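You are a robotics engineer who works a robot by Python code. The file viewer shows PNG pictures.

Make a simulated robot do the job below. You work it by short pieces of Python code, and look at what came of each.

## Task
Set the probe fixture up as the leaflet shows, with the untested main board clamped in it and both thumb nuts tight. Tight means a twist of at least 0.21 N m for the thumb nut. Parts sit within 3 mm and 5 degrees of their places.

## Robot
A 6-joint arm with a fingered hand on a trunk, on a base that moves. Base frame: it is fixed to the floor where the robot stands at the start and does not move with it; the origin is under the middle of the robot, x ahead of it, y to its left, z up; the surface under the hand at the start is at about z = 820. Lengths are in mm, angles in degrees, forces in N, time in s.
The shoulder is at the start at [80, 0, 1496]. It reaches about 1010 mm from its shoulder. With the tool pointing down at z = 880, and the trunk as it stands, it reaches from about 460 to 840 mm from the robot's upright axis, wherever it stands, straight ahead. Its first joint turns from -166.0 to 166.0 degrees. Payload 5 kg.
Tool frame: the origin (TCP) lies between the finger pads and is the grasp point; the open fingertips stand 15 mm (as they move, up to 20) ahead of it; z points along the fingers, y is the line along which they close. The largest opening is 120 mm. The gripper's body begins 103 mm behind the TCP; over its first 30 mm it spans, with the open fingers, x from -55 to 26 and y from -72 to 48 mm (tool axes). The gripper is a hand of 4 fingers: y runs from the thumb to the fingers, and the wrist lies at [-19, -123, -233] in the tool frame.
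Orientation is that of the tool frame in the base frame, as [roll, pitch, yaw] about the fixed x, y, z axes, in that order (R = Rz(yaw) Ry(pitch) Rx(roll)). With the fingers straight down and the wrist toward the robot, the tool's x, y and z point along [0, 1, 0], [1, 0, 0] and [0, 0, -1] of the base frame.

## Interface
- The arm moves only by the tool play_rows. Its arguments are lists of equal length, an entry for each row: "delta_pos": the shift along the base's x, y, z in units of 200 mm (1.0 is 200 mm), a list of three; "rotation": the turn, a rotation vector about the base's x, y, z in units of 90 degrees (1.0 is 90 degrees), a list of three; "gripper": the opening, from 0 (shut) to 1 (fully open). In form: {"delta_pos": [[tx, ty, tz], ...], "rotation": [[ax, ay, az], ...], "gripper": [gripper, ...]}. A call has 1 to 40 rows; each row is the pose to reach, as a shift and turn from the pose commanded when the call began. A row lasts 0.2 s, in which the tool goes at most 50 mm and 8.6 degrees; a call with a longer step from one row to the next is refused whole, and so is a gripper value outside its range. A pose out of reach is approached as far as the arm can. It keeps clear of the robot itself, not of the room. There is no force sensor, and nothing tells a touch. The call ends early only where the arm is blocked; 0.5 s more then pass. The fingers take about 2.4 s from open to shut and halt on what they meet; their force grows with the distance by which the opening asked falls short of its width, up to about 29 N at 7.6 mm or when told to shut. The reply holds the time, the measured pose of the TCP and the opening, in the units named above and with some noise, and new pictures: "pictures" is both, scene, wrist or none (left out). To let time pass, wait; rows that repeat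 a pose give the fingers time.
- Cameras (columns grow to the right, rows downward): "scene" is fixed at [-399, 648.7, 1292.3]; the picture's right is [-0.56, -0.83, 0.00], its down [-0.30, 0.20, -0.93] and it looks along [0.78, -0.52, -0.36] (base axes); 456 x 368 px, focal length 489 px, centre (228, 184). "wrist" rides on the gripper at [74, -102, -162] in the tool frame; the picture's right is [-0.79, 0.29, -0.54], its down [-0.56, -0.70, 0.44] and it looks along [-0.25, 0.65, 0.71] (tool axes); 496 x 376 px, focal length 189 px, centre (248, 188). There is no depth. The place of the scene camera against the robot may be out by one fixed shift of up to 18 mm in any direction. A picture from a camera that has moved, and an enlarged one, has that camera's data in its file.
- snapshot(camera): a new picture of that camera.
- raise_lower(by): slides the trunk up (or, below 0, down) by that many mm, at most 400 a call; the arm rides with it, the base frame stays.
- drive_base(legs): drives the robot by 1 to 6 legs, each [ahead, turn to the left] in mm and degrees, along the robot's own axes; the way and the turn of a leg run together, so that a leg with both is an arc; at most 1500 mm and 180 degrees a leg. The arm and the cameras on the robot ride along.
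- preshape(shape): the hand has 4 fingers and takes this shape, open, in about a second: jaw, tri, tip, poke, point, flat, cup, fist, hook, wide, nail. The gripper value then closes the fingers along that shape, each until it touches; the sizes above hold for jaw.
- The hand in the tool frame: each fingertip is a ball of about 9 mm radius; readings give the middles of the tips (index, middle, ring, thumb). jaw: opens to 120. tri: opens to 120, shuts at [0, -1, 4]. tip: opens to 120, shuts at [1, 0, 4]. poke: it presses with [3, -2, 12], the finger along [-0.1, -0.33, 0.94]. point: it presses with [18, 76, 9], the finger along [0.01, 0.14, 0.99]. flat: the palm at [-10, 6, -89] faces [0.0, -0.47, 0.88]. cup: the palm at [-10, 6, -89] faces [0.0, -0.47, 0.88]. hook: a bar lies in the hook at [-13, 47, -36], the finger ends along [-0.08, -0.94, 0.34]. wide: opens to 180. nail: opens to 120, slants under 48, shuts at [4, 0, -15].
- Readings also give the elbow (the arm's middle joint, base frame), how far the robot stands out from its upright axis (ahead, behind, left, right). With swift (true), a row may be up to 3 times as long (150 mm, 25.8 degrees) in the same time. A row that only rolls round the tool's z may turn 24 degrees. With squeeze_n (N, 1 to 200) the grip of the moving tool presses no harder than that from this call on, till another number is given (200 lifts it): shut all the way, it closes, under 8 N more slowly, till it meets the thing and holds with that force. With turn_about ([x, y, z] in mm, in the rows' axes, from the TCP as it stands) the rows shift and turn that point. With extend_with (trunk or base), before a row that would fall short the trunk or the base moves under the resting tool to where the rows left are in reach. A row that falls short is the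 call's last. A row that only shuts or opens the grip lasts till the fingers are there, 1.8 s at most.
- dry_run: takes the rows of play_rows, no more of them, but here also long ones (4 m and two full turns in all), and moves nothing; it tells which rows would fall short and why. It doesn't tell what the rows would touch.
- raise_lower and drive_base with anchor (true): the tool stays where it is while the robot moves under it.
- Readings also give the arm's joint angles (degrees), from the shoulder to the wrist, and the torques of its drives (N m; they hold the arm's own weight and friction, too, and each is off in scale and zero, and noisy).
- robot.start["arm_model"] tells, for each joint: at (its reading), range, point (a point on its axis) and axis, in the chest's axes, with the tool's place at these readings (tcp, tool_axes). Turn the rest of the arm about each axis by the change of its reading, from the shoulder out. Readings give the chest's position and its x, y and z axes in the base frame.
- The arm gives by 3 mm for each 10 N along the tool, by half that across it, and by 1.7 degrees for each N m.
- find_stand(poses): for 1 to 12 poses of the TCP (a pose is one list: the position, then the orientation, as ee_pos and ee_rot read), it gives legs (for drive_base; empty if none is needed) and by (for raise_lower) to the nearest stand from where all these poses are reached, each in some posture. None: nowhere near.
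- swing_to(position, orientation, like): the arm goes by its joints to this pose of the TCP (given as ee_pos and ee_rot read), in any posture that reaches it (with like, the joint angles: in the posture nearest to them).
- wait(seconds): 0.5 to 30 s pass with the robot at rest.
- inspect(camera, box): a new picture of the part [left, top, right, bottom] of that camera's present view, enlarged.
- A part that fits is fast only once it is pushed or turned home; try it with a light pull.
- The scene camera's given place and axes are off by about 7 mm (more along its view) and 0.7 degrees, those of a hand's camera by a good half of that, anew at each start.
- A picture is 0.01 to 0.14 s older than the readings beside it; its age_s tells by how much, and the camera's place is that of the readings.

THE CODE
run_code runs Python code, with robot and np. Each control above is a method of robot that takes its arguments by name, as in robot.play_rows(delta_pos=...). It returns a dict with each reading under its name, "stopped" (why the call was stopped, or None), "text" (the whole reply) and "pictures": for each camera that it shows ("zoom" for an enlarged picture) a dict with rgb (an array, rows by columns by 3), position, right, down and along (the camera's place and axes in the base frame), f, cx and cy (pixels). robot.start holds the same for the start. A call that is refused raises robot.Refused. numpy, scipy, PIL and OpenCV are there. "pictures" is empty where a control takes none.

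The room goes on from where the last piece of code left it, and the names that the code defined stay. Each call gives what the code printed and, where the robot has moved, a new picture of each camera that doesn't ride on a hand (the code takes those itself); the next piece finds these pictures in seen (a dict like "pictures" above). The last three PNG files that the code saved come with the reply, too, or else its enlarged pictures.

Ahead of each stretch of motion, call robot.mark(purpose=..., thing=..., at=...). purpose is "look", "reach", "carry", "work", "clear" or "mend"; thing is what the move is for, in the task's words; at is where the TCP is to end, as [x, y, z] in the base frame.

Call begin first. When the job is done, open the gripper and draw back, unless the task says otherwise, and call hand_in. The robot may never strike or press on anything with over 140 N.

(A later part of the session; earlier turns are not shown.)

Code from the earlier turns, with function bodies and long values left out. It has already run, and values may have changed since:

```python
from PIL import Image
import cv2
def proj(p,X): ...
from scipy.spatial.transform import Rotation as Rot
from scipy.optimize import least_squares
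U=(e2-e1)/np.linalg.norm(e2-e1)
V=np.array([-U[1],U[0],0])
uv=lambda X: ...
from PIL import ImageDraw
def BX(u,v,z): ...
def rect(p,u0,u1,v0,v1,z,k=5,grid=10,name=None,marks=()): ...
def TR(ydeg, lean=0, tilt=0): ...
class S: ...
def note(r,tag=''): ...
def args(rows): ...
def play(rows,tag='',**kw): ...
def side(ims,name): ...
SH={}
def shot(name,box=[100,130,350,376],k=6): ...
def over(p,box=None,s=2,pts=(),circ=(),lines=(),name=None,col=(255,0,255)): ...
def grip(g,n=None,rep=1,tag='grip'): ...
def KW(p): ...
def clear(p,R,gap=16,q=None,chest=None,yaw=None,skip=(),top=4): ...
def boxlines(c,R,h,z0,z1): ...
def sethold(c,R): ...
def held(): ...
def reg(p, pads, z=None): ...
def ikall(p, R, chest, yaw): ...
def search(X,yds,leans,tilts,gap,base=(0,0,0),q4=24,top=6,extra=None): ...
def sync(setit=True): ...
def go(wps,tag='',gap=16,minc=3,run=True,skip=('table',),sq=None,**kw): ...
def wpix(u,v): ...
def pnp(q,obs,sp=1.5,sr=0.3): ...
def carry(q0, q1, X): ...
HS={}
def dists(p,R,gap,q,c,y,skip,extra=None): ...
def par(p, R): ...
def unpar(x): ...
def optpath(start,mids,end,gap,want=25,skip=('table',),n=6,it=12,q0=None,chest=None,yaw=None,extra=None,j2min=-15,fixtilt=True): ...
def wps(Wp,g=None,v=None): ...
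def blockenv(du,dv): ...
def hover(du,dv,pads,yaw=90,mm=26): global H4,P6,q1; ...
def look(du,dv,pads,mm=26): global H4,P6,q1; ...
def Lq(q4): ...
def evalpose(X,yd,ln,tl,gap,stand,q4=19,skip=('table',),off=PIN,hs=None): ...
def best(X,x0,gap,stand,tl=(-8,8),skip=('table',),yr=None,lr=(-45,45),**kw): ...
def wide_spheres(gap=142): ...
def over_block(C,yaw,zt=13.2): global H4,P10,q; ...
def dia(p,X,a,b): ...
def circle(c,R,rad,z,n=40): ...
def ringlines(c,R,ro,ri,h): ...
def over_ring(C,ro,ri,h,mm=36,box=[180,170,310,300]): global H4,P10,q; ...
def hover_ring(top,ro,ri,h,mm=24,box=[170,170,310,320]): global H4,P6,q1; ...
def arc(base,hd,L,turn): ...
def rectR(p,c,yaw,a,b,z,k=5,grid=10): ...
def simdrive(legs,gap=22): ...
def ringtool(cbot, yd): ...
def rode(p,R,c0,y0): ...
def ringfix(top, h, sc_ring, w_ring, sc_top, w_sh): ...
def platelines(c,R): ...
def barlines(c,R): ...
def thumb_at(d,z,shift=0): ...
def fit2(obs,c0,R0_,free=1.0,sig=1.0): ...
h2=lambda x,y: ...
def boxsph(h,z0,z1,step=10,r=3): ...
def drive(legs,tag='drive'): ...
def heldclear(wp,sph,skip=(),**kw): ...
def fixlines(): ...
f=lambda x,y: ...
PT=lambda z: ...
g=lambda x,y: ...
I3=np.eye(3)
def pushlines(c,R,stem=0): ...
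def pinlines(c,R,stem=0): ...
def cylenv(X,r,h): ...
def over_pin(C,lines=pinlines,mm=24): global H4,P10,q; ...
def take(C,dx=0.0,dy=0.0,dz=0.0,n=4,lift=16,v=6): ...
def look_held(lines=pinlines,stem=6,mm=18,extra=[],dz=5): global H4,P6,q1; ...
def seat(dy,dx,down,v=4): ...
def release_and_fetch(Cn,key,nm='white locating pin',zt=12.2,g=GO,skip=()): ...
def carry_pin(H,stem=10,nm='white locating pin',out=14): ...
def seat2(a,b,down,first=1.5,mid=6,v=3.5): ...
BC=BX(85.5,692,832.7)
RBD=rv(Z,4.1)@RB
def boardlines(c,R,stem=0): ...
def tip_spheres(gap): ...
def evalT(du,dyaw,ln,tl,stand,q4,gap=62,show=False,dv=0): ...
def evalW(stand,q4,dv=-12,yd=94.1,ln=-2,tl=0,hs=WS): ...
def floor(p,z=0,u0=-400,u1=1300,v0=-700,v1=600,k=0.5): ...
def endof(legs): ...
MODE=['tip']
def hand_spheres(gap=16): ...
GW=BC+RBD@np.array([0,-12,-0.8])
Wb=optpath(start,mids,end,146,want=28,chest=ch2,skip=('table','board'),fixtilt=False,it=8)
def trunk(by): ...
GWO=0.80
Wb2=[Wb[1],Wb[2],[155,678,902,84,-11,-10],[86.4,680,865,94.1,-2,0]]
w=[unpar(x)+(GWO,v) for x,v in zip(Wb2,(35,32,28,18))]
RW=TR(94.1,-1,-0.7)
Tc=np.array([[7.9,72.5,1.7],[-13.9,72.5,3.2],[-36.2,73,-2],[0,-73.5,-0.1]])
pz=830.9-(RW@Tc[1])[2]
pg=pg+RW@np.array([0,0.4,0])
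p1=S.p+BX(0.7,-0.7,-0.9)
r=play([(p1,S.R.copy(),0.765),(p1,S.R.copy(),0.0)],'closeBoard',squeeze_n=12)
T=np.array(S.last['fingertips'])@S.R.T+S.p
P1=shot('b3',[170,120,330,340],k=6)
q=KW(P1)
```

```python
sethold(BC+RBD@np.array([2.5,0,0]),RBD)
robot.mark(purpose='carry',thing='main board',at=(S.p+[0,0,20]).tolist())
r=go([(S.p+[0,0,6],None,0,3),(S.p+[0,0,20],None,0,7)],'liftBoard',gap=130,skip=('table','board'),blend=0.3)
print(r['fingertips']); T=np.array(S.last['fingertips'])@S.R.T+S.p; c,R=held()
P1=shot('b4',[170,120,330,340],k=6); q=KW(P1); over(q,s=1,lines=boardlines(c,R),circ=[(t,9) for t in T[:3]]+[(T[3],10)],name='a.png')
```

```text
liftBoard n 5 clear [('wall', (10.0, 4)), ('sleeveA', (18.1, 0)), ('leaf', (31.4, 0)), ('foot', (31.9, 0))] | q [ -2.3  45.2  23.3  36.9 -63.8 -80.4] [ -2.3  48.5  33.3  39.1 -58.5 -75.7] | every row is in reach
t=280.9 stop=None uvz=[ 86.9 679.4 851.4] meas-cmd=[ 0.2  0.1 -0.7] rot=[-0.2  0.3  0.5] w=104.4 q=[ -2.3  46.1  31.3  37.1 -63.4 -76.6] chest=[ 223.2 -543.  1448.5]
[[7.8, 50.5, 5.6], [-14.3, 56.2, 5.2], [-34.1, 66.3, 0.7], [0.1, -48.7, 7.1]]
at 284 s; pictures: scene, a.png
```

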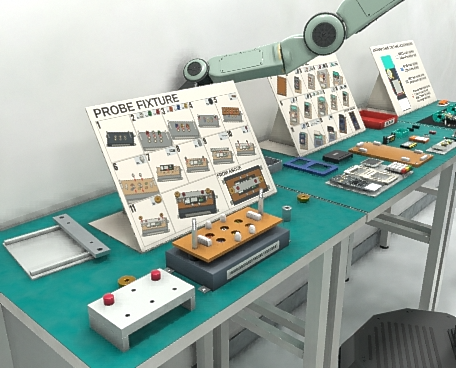

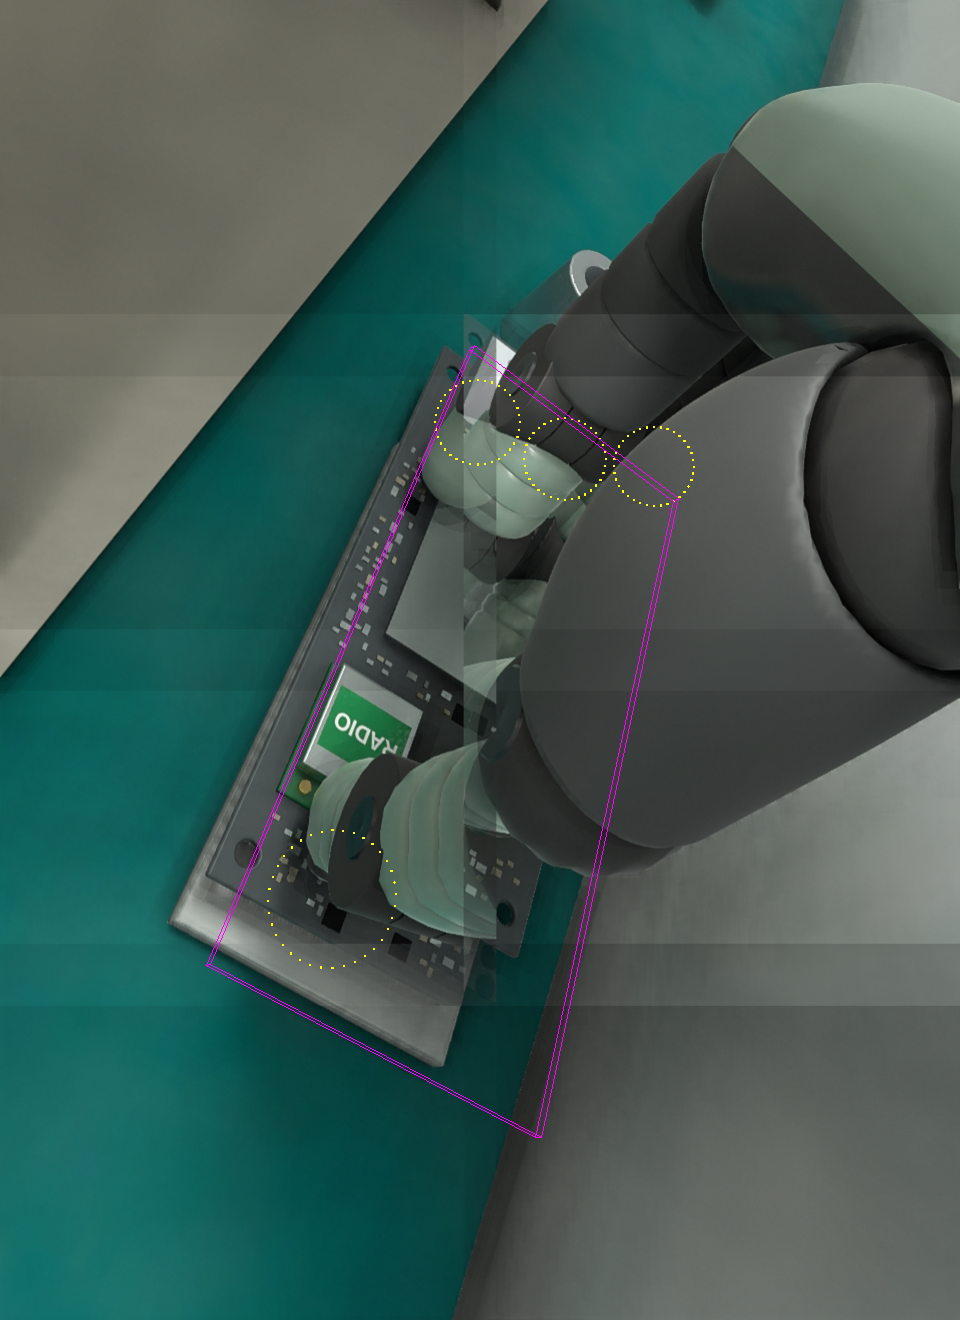

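```python
s_=robot.snapshot(camera='wrist'); print({k:s_[k] for k in s_ if k in('time_s','gripper_width','fingertips','ee_pos')})
P1=shot('b5',[140,110,330,340],k=6); q=KW(P1); over(q,s=1,lines=boardlines(BC,RBD)+ringlines(BX(-25.5,680,820.5),I3,10,5.3,30),name='a.png')
rect(q,-60,180,630,760,832.7,k=5,name='b.png')
```

```text
{}
at 284 s; pictures: a.png, b.png
```

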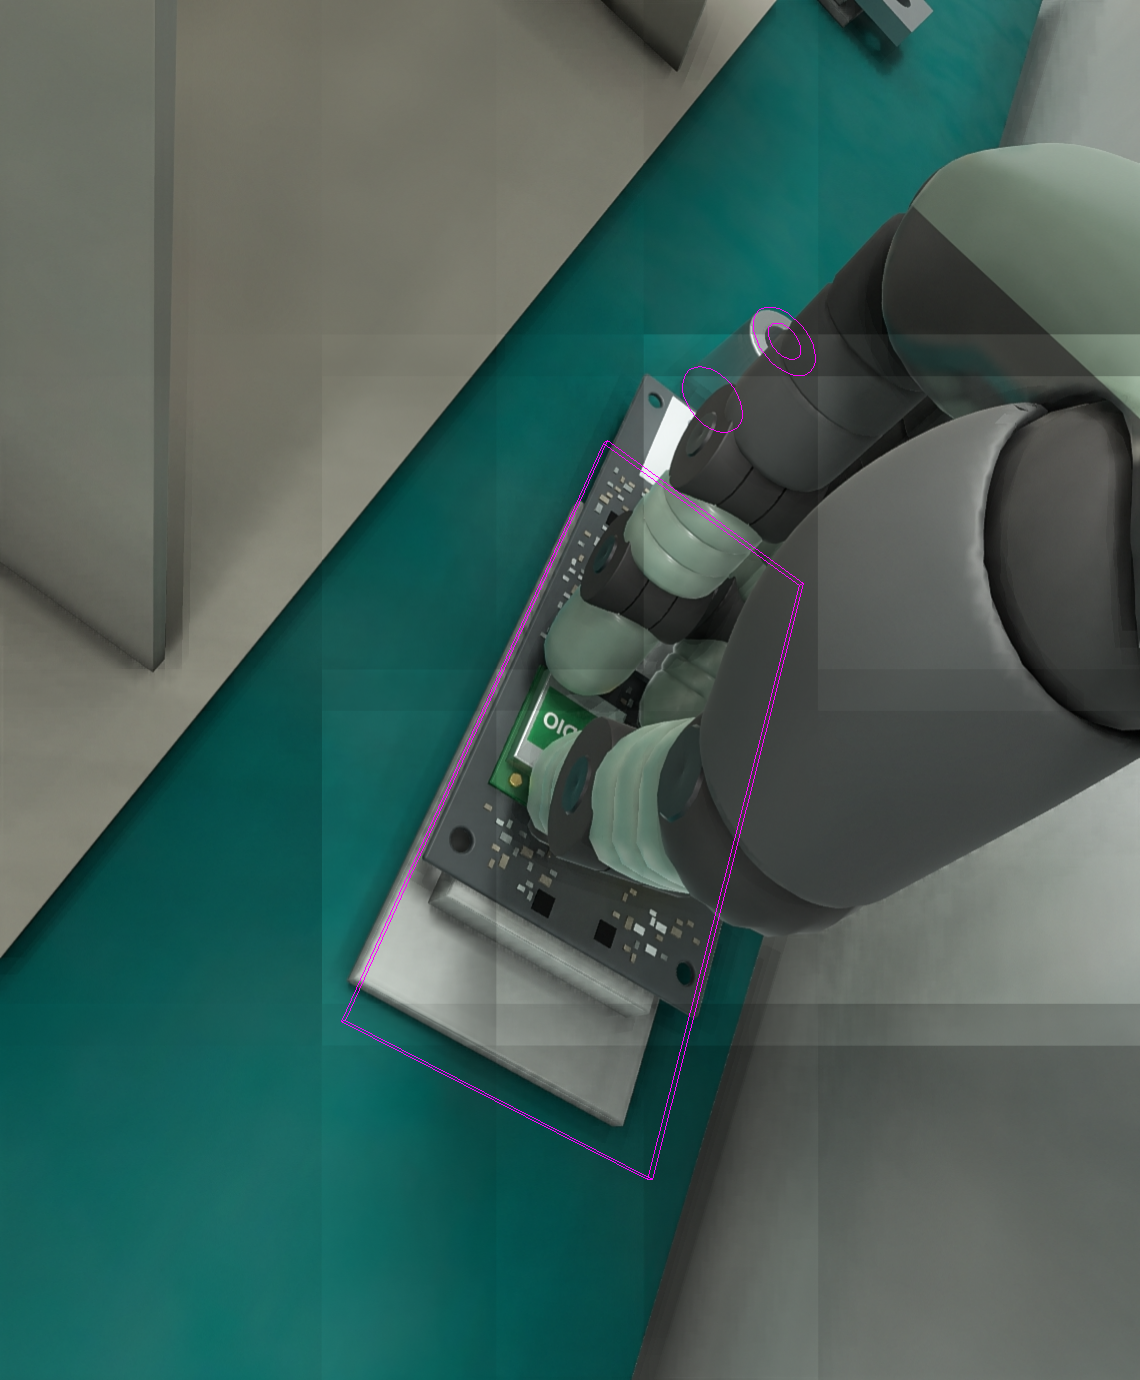

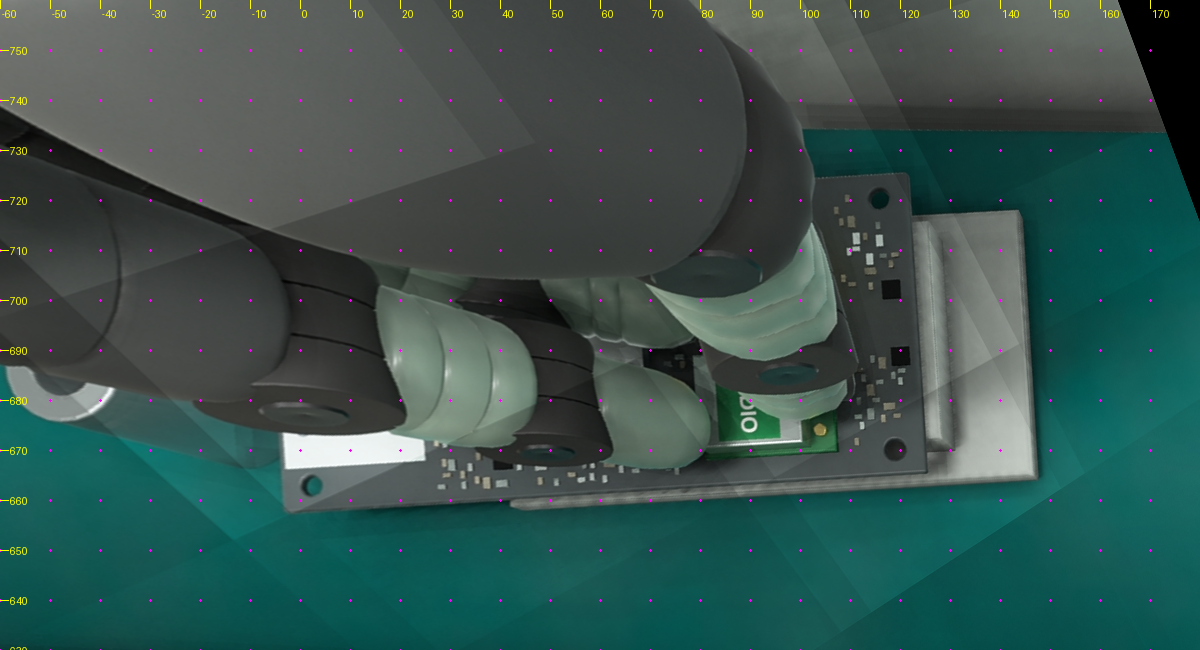

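```python
def crops(p,pts,h=30,s=5,name='a.png'):
    ims=[]
    for (x,y) in pts:
        I=Image.fromarray(np.asarray(p['rgb'])).crop((x-h,y-h,x+h,y+h)).resize((2*h*s,2*h*s),Image.BICUBIC)
        I=Image.fromarray(np.clip((np.asarray(I).astype(float)-15)*2.2,0,255).astype(np.uint8)); d=ImageDraw.Draw(I)
        for k in range(-h,h+1,10): d.line([((k+h)*s,0),((k+h)*s,6)],fill=(255,255,0)); d.line([(0,(k+h)*s),(6,(k+h)*s)],fill=(255,255,0))
        d.line([(h*s-8,h*s),(h*s+8,h*s)],fill=(255,0,255)); d.line([(h*s,h*s-8),(h*s,h*s+8)],fill=(255,0,255)); d.text((10,10),str((x,y)),fill=(255,255,0)); ims.append(I)
    return side(ims,name)
A_=crops(SH['b2'],[(471,343),(483,380),(205,955),(251,929),(534,1132)]); B_=crops(SH['b3'],[(474,347),(483,390),(197,955),(243,929),(531,1143),(516,1088)]); C_=crops(SH['b5'],[(647,375),(655,400),(424,858),(461,839),(696,1016),(685,973)])
I=Image.new('RGB',(B_.width,3*306)); I.paste(A_,(0,0)); I.paste(B_,(0,306)); I.paste(C_,(0,612)); I.save('a.png')
```

```text
at 284 s; pictures: a.png
```

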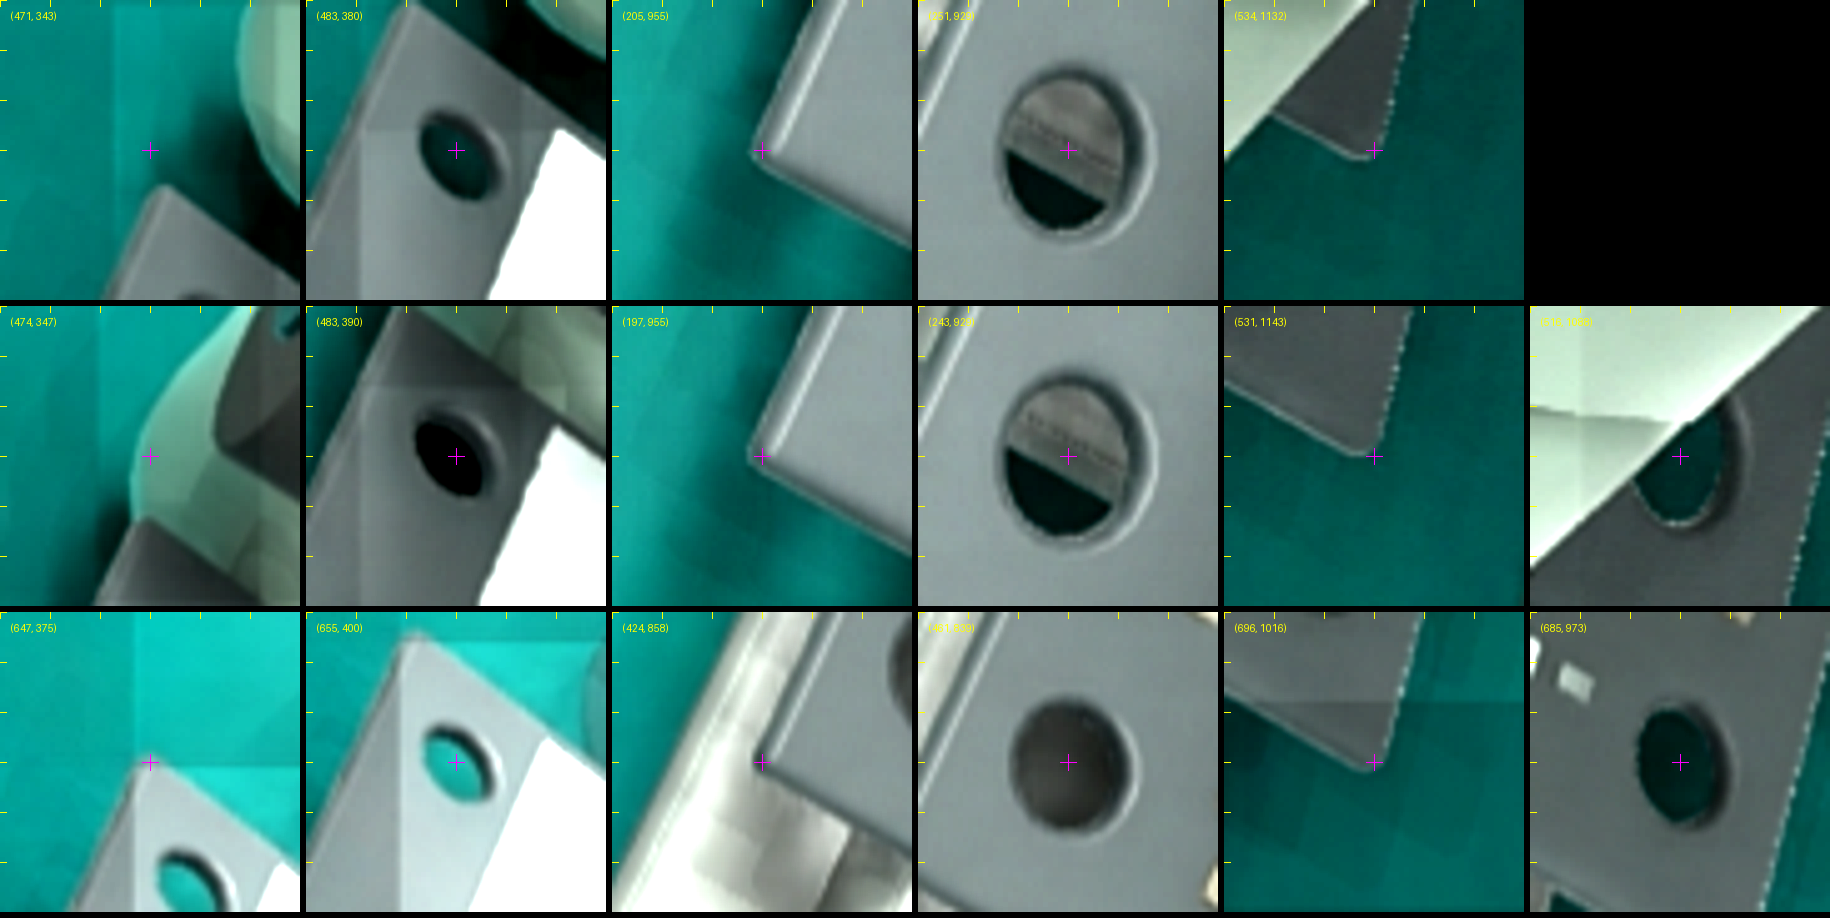

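```python
OB={'b2':[('c',-1,-1,474,350),('h',-1,-1,484.5,381),('c',1,-1,206,956),('h',1,-1,252,929.5),('c',1,1,534,1133)],
'b3':[('c',-1,-1,473,359),('h',-1,-1,483,389),('c',1,-1,198,956),('h',1,-1,244,929.5),('c',1,1,530,1143),('h',1,1,517.5,1087)],
'b5':[('c',-1,-1,648,375),('h',-1,-1,656,400),('c',1,-1,425,858),('h',1,-1,462,839),('c',1,1,696,1017),('h',1,1,686,973)],
'b1':[('h',-1,-1,630,531),('h',1,-1,470,867),('h',-1,1,738,609)]}
def bpt(t,a,b,L,Wd=30,e=5): return np.array([a*(L-(e if t=='h' else 0)),b*(Wd-(e if t=='h' else 0)),0])
def fitb(k,L,Wd=30,flat=False,c0=BC):
    q=KW(SH[k])
    def res(x):
        R=Rot.from_rotvec(np.radians(x[3:6]*([0,0,1] if flat else 1))).as_matrix()@RBD
        return np.concatenate([proj(q,c0+x[:3]+R@bpt(t,a,b,L,Wd))-[px,py] for t,a,b,px,py in OB[k]]+[x[3:5]*(1 if flat else 0.01)])
    s=least_squares(res,np.zeros(6)); c=c0+s.x[:3]; st=SH[k]['st']
    print(k,L,'c',uv(c),'rot',uv(s.x[3:]),'rms',np.sqrt(np.mean(s.fun**2)).round(2),'tool',st[1].T@(c-st[0])); return c,Rot.from_rotvec(np.radians(s.x[3:6])).as_matrix()@RBD
for L in (64,64.3,65):
    for k in ('b1','b2','b3','b5'): fitb(k,L,flat=True)
for k in ('b2','b3','b5'): fitb(k,64)
```

```text
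b1 64 c [ 86.2 692.3 831.7] rot [ 0.   0.  -0.9] rms 0.57 tool [-11.1  -0.7  33.7]
b2 64 c [ 87.5 692.6 833.1] rot [ 0.   0.  -0.8] rms 1.59 tool [-12.5  -2.5   0.1]
b3 64 c [ 88.9 692.3 831.3] rot [ 0.   0.  -1.4] rms 3.13 tool [-12.8  -3.2   1. ]
b5 64 c [ 58.7 691.8 832.2] rot [ 0.   0.  -0.6] rms 1.72 tool [-14.1  26.7  20.5]
b1 64.3 c [ 85.7 692.6 830.8] rot [ 0.  0. -1.] rms 0.68 tool [-11.4  -0.2  34.6]
b2 64.3 c [ 87.1 692.9 832.5] rot [ 0.   0.  -0.8] rms 1.65 tool [-12.7  -2.    0.7]
b3 64.3 c [ 88.5 692.6 830.7] rot [ 0.   0.  -1.4] rms 3.43 tool [-13.1  -2.8   1.5]
b5 64.3 c [ 58.2 692.  831.5] rot [ 0.   0.  -0.6] rms 1.78 tool [-14.3  27.3  21.1]
b1 65 c [ 84.5 693.4 828.7] rot [ 0.   0.  -1.1] rms 0.97 tool [-12.2   0.9  36.7]
b2 65 c [ 86.  693.4 831. ] rot [ 0.   0.  -0.7] rms 2.01 tool [-13.3  -1.    2.2]
b3 65 c [ 87.4 693.1 829.4] rot [ 0.   0.  -1.3] rms 4.18 tool [-13.7  -1.8   2.9]
b5 65 c [ 56.9 692.5 830.1] rot [ 0.   0.  -0.5] rms 2.1 tool [-14.9  28.4  22.6]
b2 64 c [ 87.7 692.5 833.2] rot [-0.5 -0.3 -0.8] rms 1.55 tool [-12.3  -2.6  -0.1]
b3 64 c [ 89.3 691.9 832.1] rot [ 1.1 -0.9 -1.8] rms 2.02 tool [-12.4  -3.6   0.1]
b5 64 c [ 58.6 691.8 832.1] rot [ 0.3  0.1 -0.6] rms 1.71 tool [-14.1  26.8  20.5]
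at 284 s; pictures: none, as the robot has not moved
```

```python
o=robot.dry_run(delta_pos=[[0,0,0]],rotation=[[0,0,0]],gripper=[0]); T=np.array(o['fingertips at the last pose, as now bent (base frame)'])
print([uv(t) for t in T]); print((T-S.p)@S.R)
BC2,RB2=fitb('b5',64,flat=True); BC2[2]=832.6
print([(RB2.T@(t-BC2)).round(1) for t in T])
# component layout, board frame, from an early rectified view
q=KW(SH['b1']); c_,R_=fitb('b1',64,flat=True)
def brect(q,c,R,dz,k=7):
    xs=np.arange(-70,70,1/k); ys=np.arange(36,-36,-1/k); xx,yy=np.meshgrid(xs,ys); X=c+xx[...,None]*R[:,0]+yy[...,None]*R[:,1]+R[:,2]*dz
    px=proj(q,X).astype(np.float32)-0.5; I=Image.fromarray(cv2.remap(np.asarray(q['rgb']),px[...,0],px[...,1],cv2.INTER_CUBIC)); d=ImageDraw.Draw(I)
    for x in range(-60,70,10):
        d.text(((x+70)*k,2),str(x),fill=(255,255,0))
        for y in range(-30,40,10): d.ellipse([(x+70)*k-1,(36-y)*k-1,(x+70)*k+1,(36-y)*k+1],fill=(255,0,255))
    return I
side([brect(q,c_,R_,0),brect(KW(SH['w9']),BC+BX(1.5,0,0),R_,0)],'a.png')
```

```text
[array([ 79.8, 671.8, 846. ]), array([ 79.1, 693.6, 847. ]), array([ 69. , 714.7, 852. ]), array([106. , 681.7, 848. ])]
[[  7.1   7.3   6. ]
 [-14.7   6.4   5.4]
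 [-36.6  15.1   0.9]
 [ -0.9 -19.5   3.9]]
b5 64 c [ 58.7 691.8 832.2] rot [ 0.   0.  -0.6] rms 1.72 tool [-14.1  26.7  20.5]
[array([ 19.9, -21.3,  13.4]), array([20.5,  0.6, 14.4]), array([11.6, 22.2, 19.4]), array([ 46.6, -13. ,  15.4])]
b1 64 c [ 86.2 692.3 831.7] rot [ 0.   0.  -0.9] rms 0.57 tool [-11.1  -0.7  33.7]
at 284 s; pictures: scene, a.png
```

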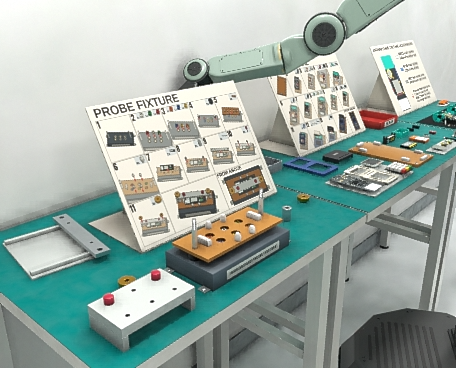

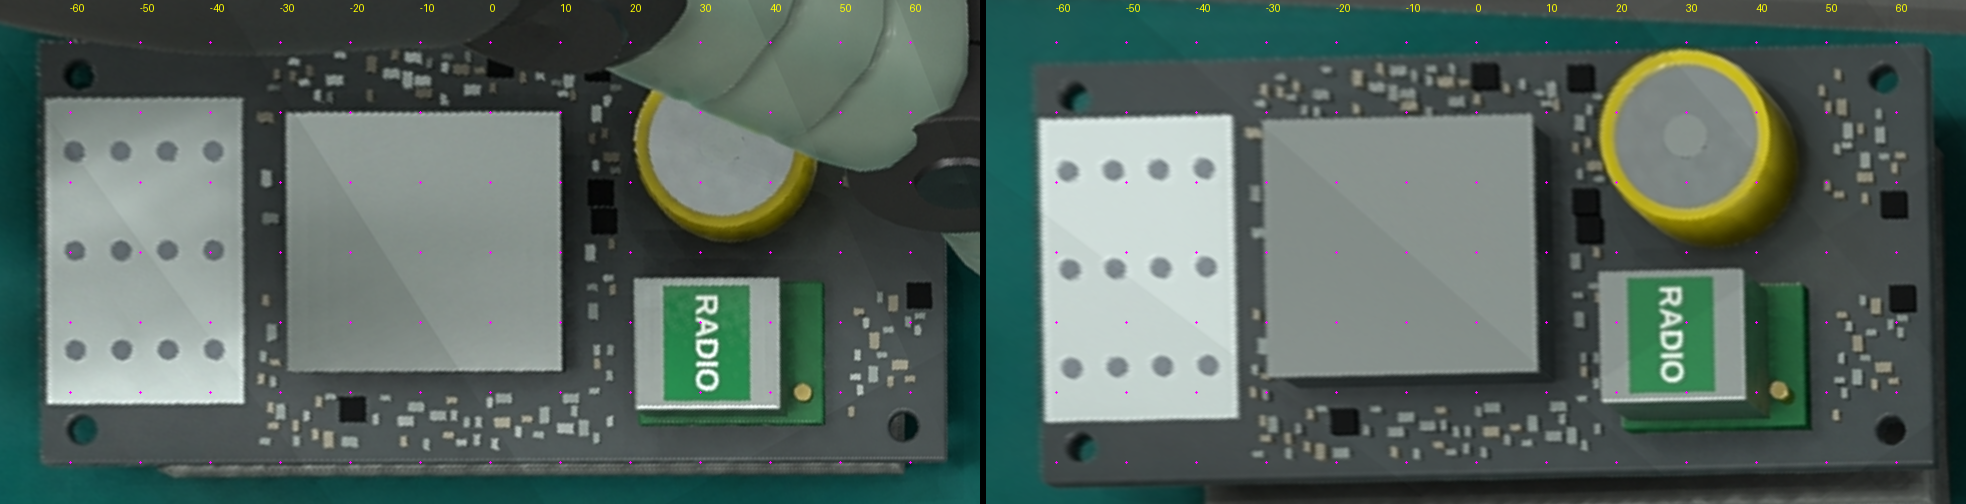

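```python
BL=64.0
def boardlines(c,R,stem=0):
    L=boxlines(c,R,(BL,30),-1.6,0)
    return L+boxlines(c+R@np.array([31.5,-14.5,0]),R,(10,9),0,4.5)[1:2]+[circle(c+R@np.array([34,13,0]),R,12,4.8)]
p1=S.p+RB2@np.array([3,0,-1.2]); p2=S.p+RB2@np.array([24,0,-1.2])
robot.mark(purpose='mend',thing='main board',at=p2.tolist())
r=go([(p1,None,0,3),(p2,None,0,6)],'slideBack',gap=20,skip=('table','board'),blend=0.3)
print(r['fingertips']); T=np.array(S.last['fingertips'])@S.R.T+S.p
P1=shot('b6',[140,110,330,340],k=6); q=KW(P1); over(q,s=1,lines=boardlines(BC2+RB2@np.array([24,0,0]),RB2),name='a.png')
```

```text
slideBack n 6 clear [('wall', (8.5, 5)), ('leaf', (33.7, 0)), ('foot', (43.8, 1)), ('brace', (56.5, 0))] | q [ -2.2  41.9  33.5  36.4 -67.3 -75.8] [ -0.4  45.1  39.6  36.9 -63.9 -75.5] | every row is in reach
t=285.8 stop=None uvz=[110.1 679.9 852. ] meas-cmd=[-0.5 -0.8  1.1] rot=[-0.   0.1  0.4] w=0.2 q=[ -0.3  42.5  38.4  36.7 -67.2 -76.1] chest=[ 223.  -543.1 1448.5]
[[7.9, 4.8, 5.1], [-13.2, 7.2, 4.7], [-35.9, 0.8, 0.1], [-1.2, -16.9, 4.8]]
at 286 s; pictures: scene, a.png
```

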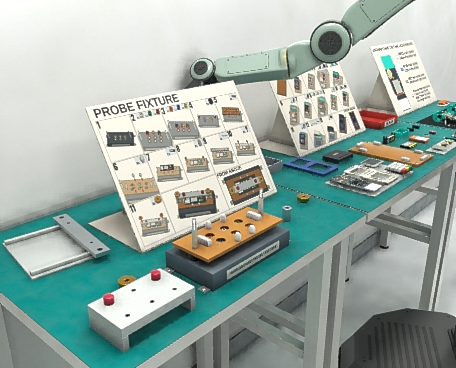

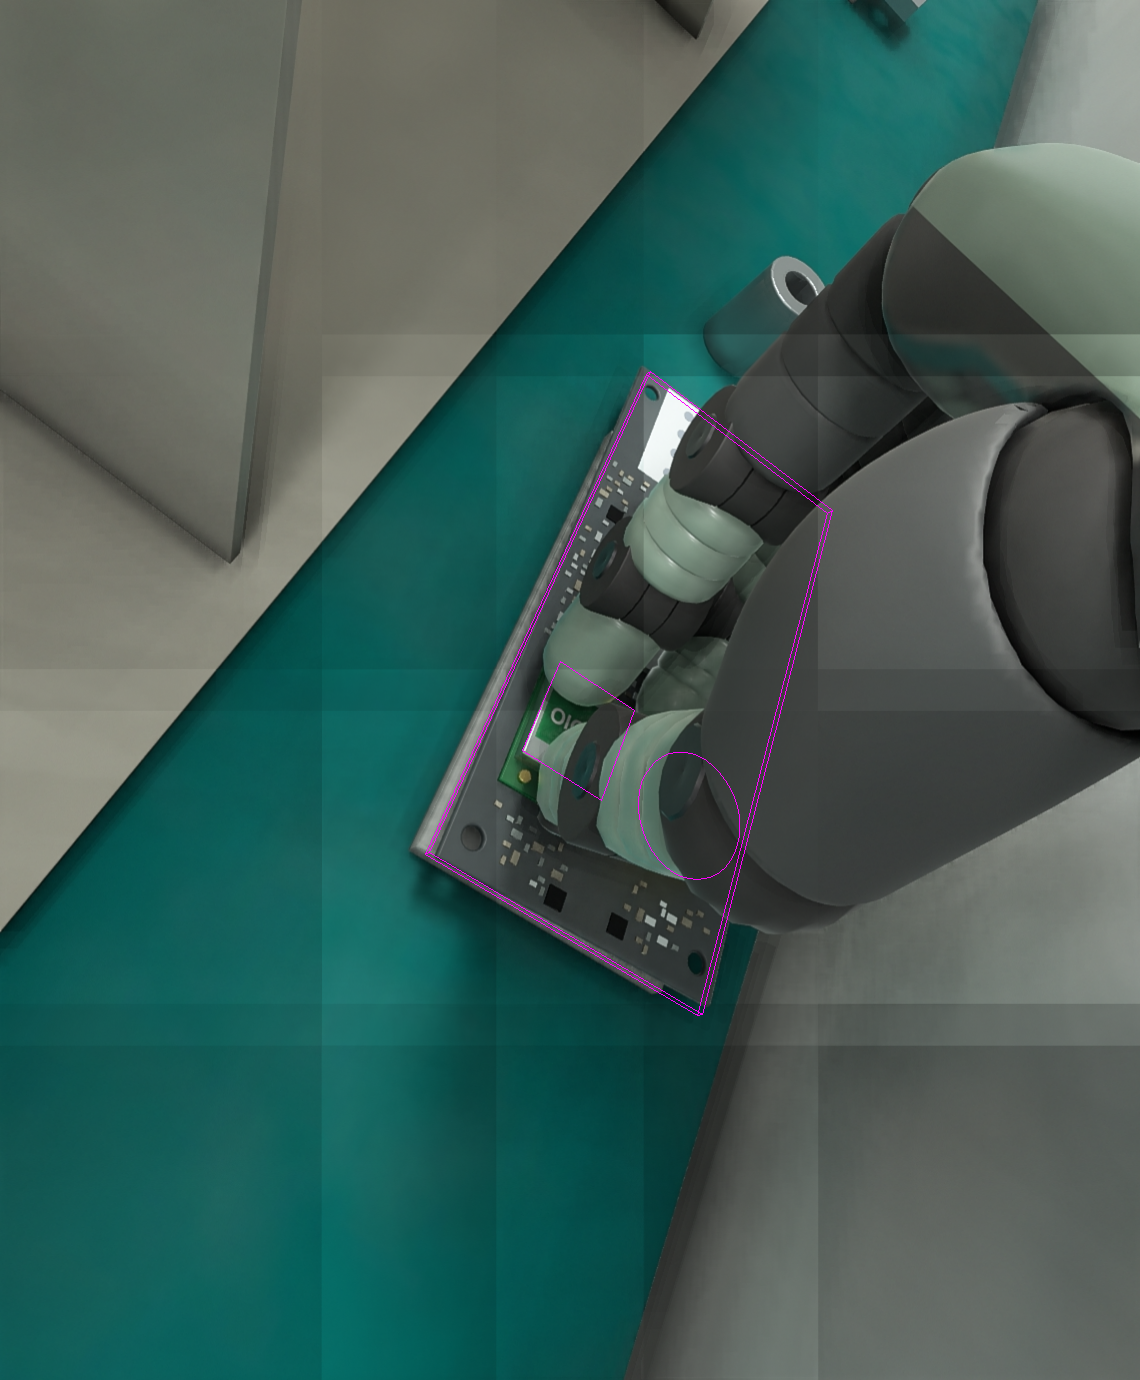

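```python
robot.mark(purpose='mend',thing='main board',at=(S.p+[0,0,22]).tolist())
r=grip(0.16)
r=go([(S.p+[0,0,22]+U*3,TR(95,-2,0),0.3,10)],'upB',gap=50,skip=('table','board'),blend=0.5)
r=robot.preshape(shape='nail'); S.g=1.0; note(r,'nail'); print(r['fingertips']); MODE[0]='tip'; HS.clear()
P1=shot('b7',[140,110,330,340],k=6); q=KW(P1); over(q,s=1,lines=boardlines(BC2+RB2@np.array([24,0,0]),RB2),name='a.png')
```

```text
t=286.9 stop=None uvz=[110.9 681.7 850.5] meas-cmd=[ 0.3  0.9 -0.4] rot=[-0.2  0.3  0.4] w=29.8 q=[ -0.4  42.6  38.   36.6 -67.1 -76.1] chest=[ 223.4 -542.8 1448.5]
[[8.6, 24.3, 5.0], [-13.9, 24.1, 4.3], [-37.0, 23.6, 0.1], [-0.2, -24.7, 4.7]]
upB n 4 clear [('wall', (8.6, 0)), ('leaf', (34.7, 3)), ('foot', (45.2, 0)), ('brace', (57.2, 0))] | q [ -0.5  39.9  40.7  34.4 -71.9 -75.1] [ -0.4  41.5  47.4  36.2 -67.9 -72.8] | every row is in reach
t=288.2 stop=None uvz=[114.1 681.6 873.2] meas-cmd=[0.5 0.9 0.3] rot=[-0.3 -0.1  0.4] w=51.7 q=[ -0.5  40.4  46.2  34.3 -71.7 -73.5] chest=[ 223.3 -542.6 1448.5]
t=289.1 stop=None uvz=[114.2 681.8 873.4] meas-cmd=[0.6 1.  0.5] rot=[-0.2 -0.1  0.4] w=116.8 q=[ -0.5  40.4  46.2  34.4 -71.7 -73.5] chest=[ 223.4 -542.8 1448.5]
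[[0.4, 67.2, 4.1], [-12.0, -4.0, -52.5], [-32.0, -8.8, -61.0], [0.3, -68.7, 2.5]]
at 289 s; pictures: scene, a.png
```

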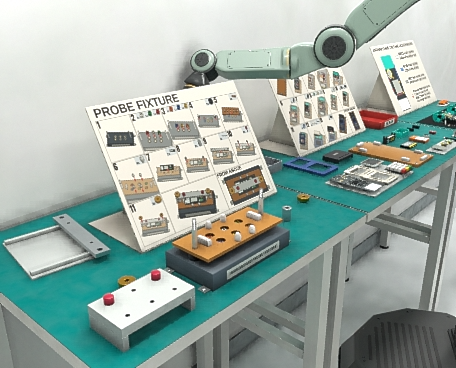

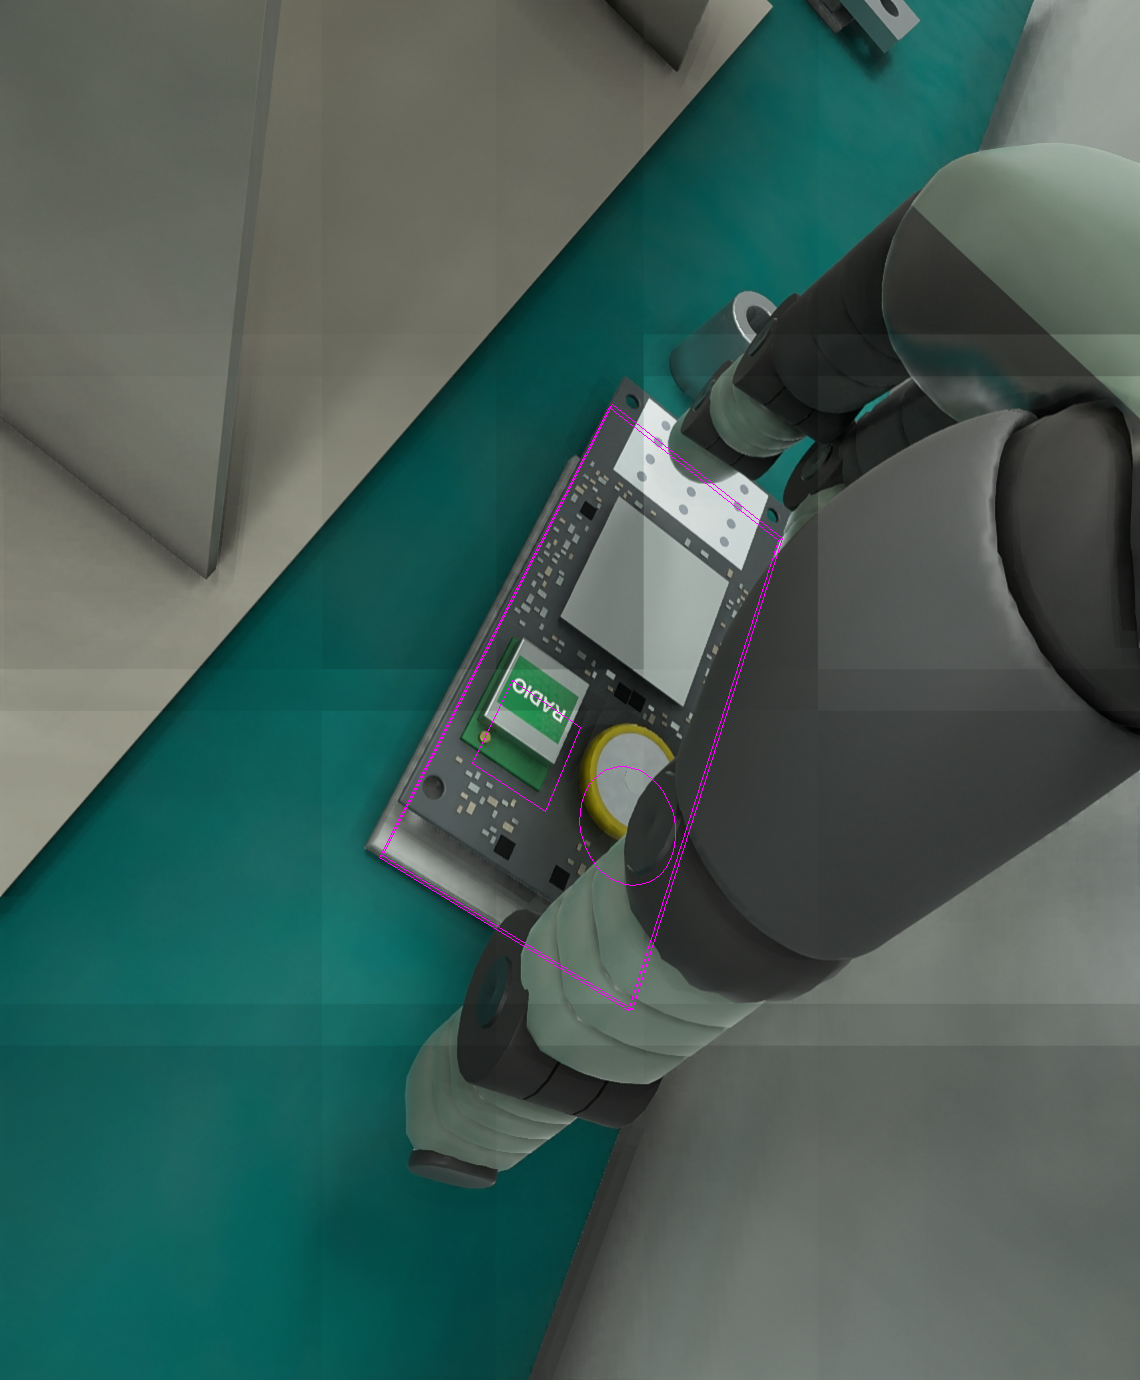

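```python
OB['b7']=[('c',-1,-1,627,378),('h',-1,-1,632,401),('c',1,-1,400,802),('h',1,-1,433,787),('h',-1,1,773,515)]
BC3,RB3=fitb('b7',64,flat=True); print(uv(BC3))
byaw=np.degrees(np.arctan2(RB3[:,0]@V,RB3[:,0]@U)); print(byaw)
RAD=BC3+RB3@np.array([33,-14.5,0])
RN=TR(90+byaw,-2,0)
ph=RAD-RN@np.array([3,0,0]); ph[2]=858
robot.mark(purpose='reach',thing='main board',at=ph.tolist())
r=go([(np.r_[ph[:2],872],RN,0.3,10),(ph,RN,0.3,8)],'nailHover',gap=40,skip=('table','board'),blend=0.5)
print(r['fingertips']); T=np.array(S.last['fingertips'])@S.R.T+S.p; print([(RB3.T@(t-BC3)).round(1) for t in T])
P1=shot('b8',[170,150,310,310],k=6); q=KW(P1); over(q,s=1.3,lines=boardlines(BC3,RB3),circ=[(T[0],9),(T[3],10)],name='a.png')
```

```text
b7 64 c [ 72.5 691.5 832.6] rot [ 0.   0.  -1.4] rms 1.45 tool [-12.9  40.   40.8]
[ 72.5 691.5 832.6]
2.6978585223071034
nailHover n 12 clear [('wall', (10.1, 0)), ('leaf', (27.5, 8)), ('foot', (52.2, 11)), ('sleeveA', (58.2, 0))] | q [ -1.2  39.9  43.6  33.7 -71.9 -72.8] [ -0.5  40.5  47.4  34.4 -67.7 -70.4] | every row is in reach
t=292.0 stop=None uvz=[106.6 681.6 857.5] meas-cmd=[ 0.6  0.1 -0.5] rot=[-0.3 -0.1  0.2] w=36.1 q=[ -1.2  41.1  42.5  34.3 -67.4 -72.5] chest=[ 223.3 -542.8 1448.5]
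[[2.6, 25.2, -15.3], [-12.0, -4.3, -56.2], [-33.6, -8.3, -65.5], [3.6, -27.9, -17.2]]
[array([  7.8, -14.6,  40.6]), array([37.3, -1.5, 82. ]), array([41.3, 19.8, 92.1]), array([ 60.9, -15.7,  42.5])]
at 292 s; pictures: scene, a.png
```

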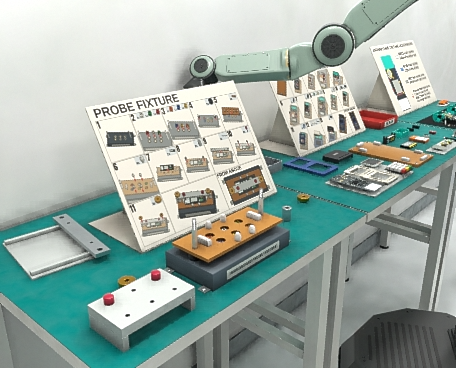

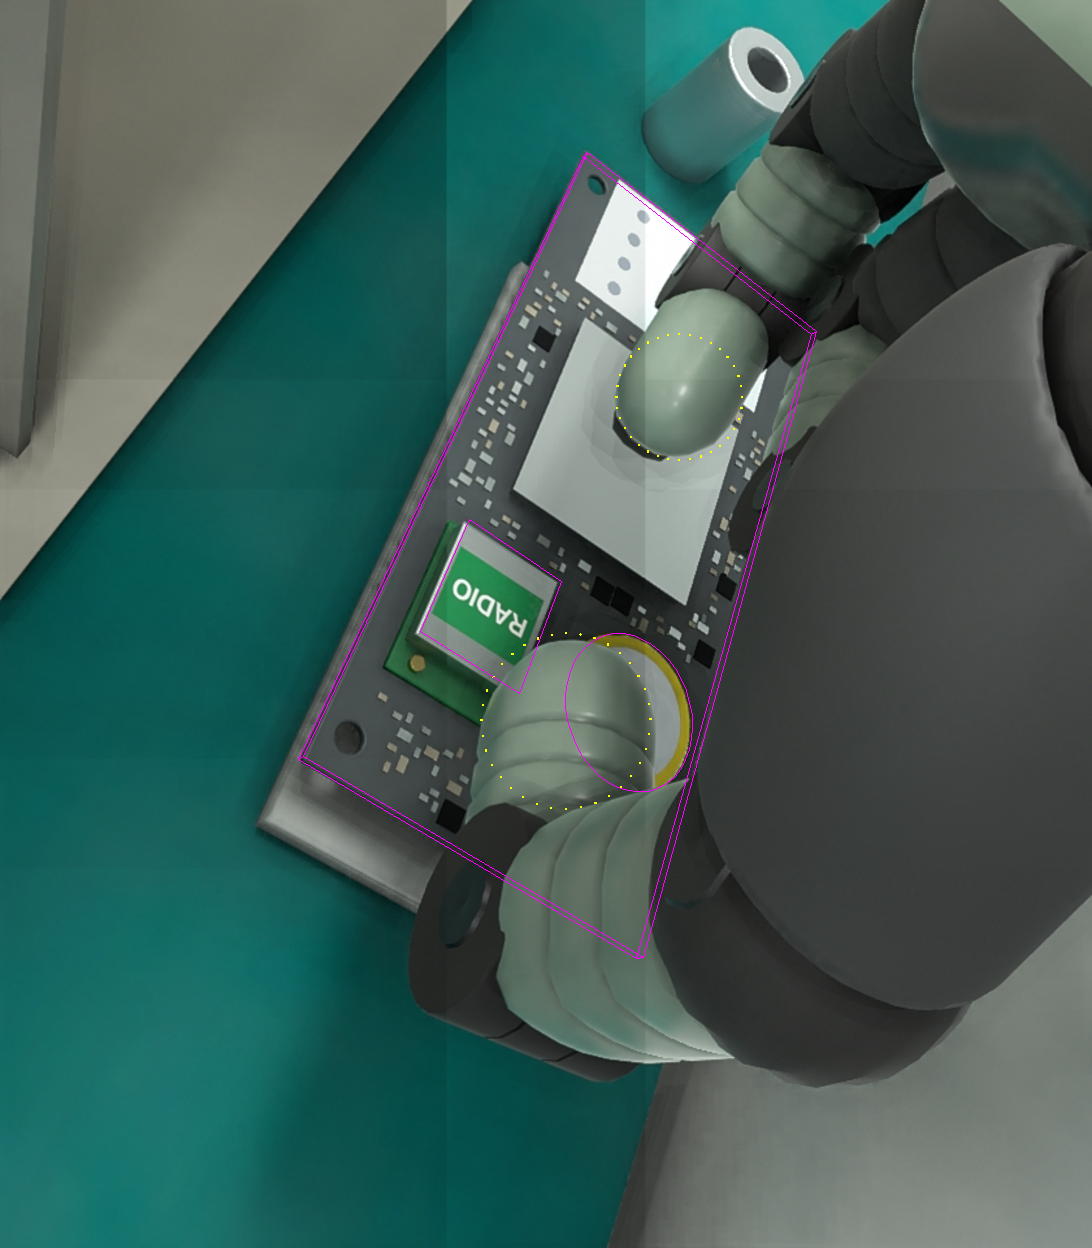

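```python
pn=BC3+RB3@np.array([30.4,-14.5,0])-RN@np.array([3.3,0,0]); pn[2]=832.6+12.3-15.5
r=go([(pn+[0,0,12],RN,0.165,8),(pn+[0,0,3],RN,0.165,5),(pn,RN,0.165,2.5)],'nailDown',gap=40,skip=('table','board','foot'),blend=0.4)
if r:
    print(r['fingertips']); T=np.array(S.last['fingertips'])@S.R.T+S.p; print([(RB3.T@(t-BC3)).round(1) for t in T])
    P1=shot('b9',[170,150,310,310],k=6); q=KW(P1); over(q,s=1.3,lines=boardlines(BC3,RB3),circ=[(T[0],9),(T[3],10)],name='a.png')
```

```text
nailDown n 7 clear [('wall', (14.3, 0)), ('leaf', (34.6, 0)), ('brace', (56.9, 6)), ('sleeveA', (63.3, 6))] | q [ -1.4  40.8  32.9  34.5 -67.1 -76.8] [ -1.2  43.5  42.8  36.4 -61.3 -72.4] | every row is in reach
t=293.9 stop=None uvz=[102.9 682.6 832. ] meas-cmd=[-0.5  0.8  2.6] rot=[-0.2 -0.1  0.2] w=19.8 q=[ -1.5  44.4  31.3  36.4 -60.9 -77.3] chest=[ 223.  -543.1 1448.6]
[[3.3, 18.8, -14.0], [-12.0, -4.2, -55.6], [-33.5, -9.0, -65.3], [3.1, -18.1, -17.3]]
[array([ 11.6, -15. ,  10.7]), array([34.6, -1.1, 52.8]), array([39.4, 20. , 63.3]), array([ 48.5, -14.9,  14. ])]
at 294 s; pictures: scene, a.png
```

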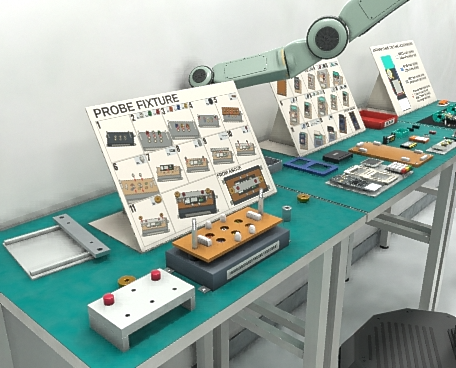

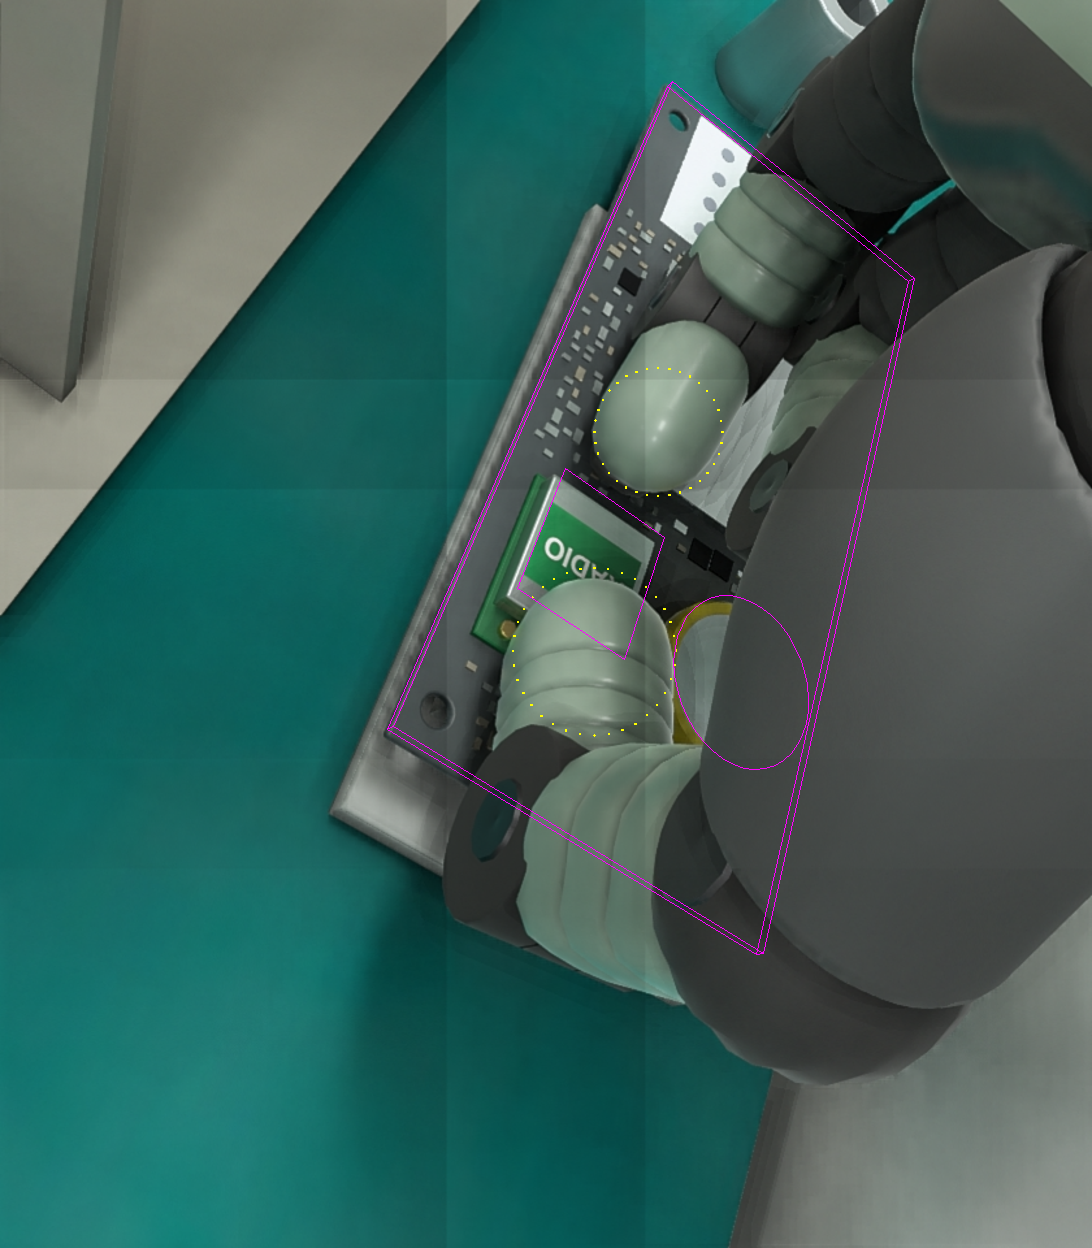

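```python
Tt=np.array(S.last['fingertips']); RN2=TR(90+byaw,-2,-2.8)
def by_index(x,z): return BC3+RB3@np.array([x,-14.7,z])-RN2@Tt[0]
p1=S.p+[0,0,3.6]; p2=by_index(15.2,14); p3=by_index(15.2,11.0)
print((RB3.T@(p3+RN2@Tt[3]-BC3)).round(1))
r=go([(p1,None,0.165,2.5),(p2,RN2,0.165,2.5),(p3,RN2,0.165,2)],'nailDown2',gap=40,skip=('table','board','foot'),blend=0.25,w=2)
if r:
    print(r['fingertips']); T=np.array(S.last['fingertips'])@S.R.T+S.p; print([(RB3.T@(t-BC3)).round(1) for t in T])
    P1=shot('b10',[170,150,310,310],k=6); q=KW(P1); over(q,s=1.3,lines=boardlines(BC3,RB3),circ=[(T[0],9),(T[3],10)],name='a.png')
```

```text
[ 52.2 -14.6  12.5]
nailDown2 n 6 clear [('wall', (14.7, 3)), ('leaf', (38.8, 0)), ('brace', (57.3, 0)), ('sleeveA', (63.5, 0))] | q [ -1.4  42.1  33.1  36.2 -61.9 -79.5] [ -0.2  43.5  34.8  39.9 -61.2 -76.3] | every row is in reach
t=295.3 stop=None uvz=[106.1 683.7 830.7] meas-cmd=[-0.1  1.5  1.9] rot=[-0.3 -0.1  0.1] w=20.8 q=[ -0.2  43.1  32.8  39.8 -61.1 -79.9] chest=[ 223.  -543.4 1448.6]
[[3.8, 19.3, -14.6], [-12.0, -4.2, -55.6], [-33.6, -7.8, -65.2], [3.1, -18.1, -17.3]]
[array([ 14.7, -15.2,  11.6]), array([40.2, -0.8, 51.9]), array([44.3, 20.4, 62.1]), array([ 52.2, -14.6,  12.5])]
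at 295 s; pictures: scene, a.png
```

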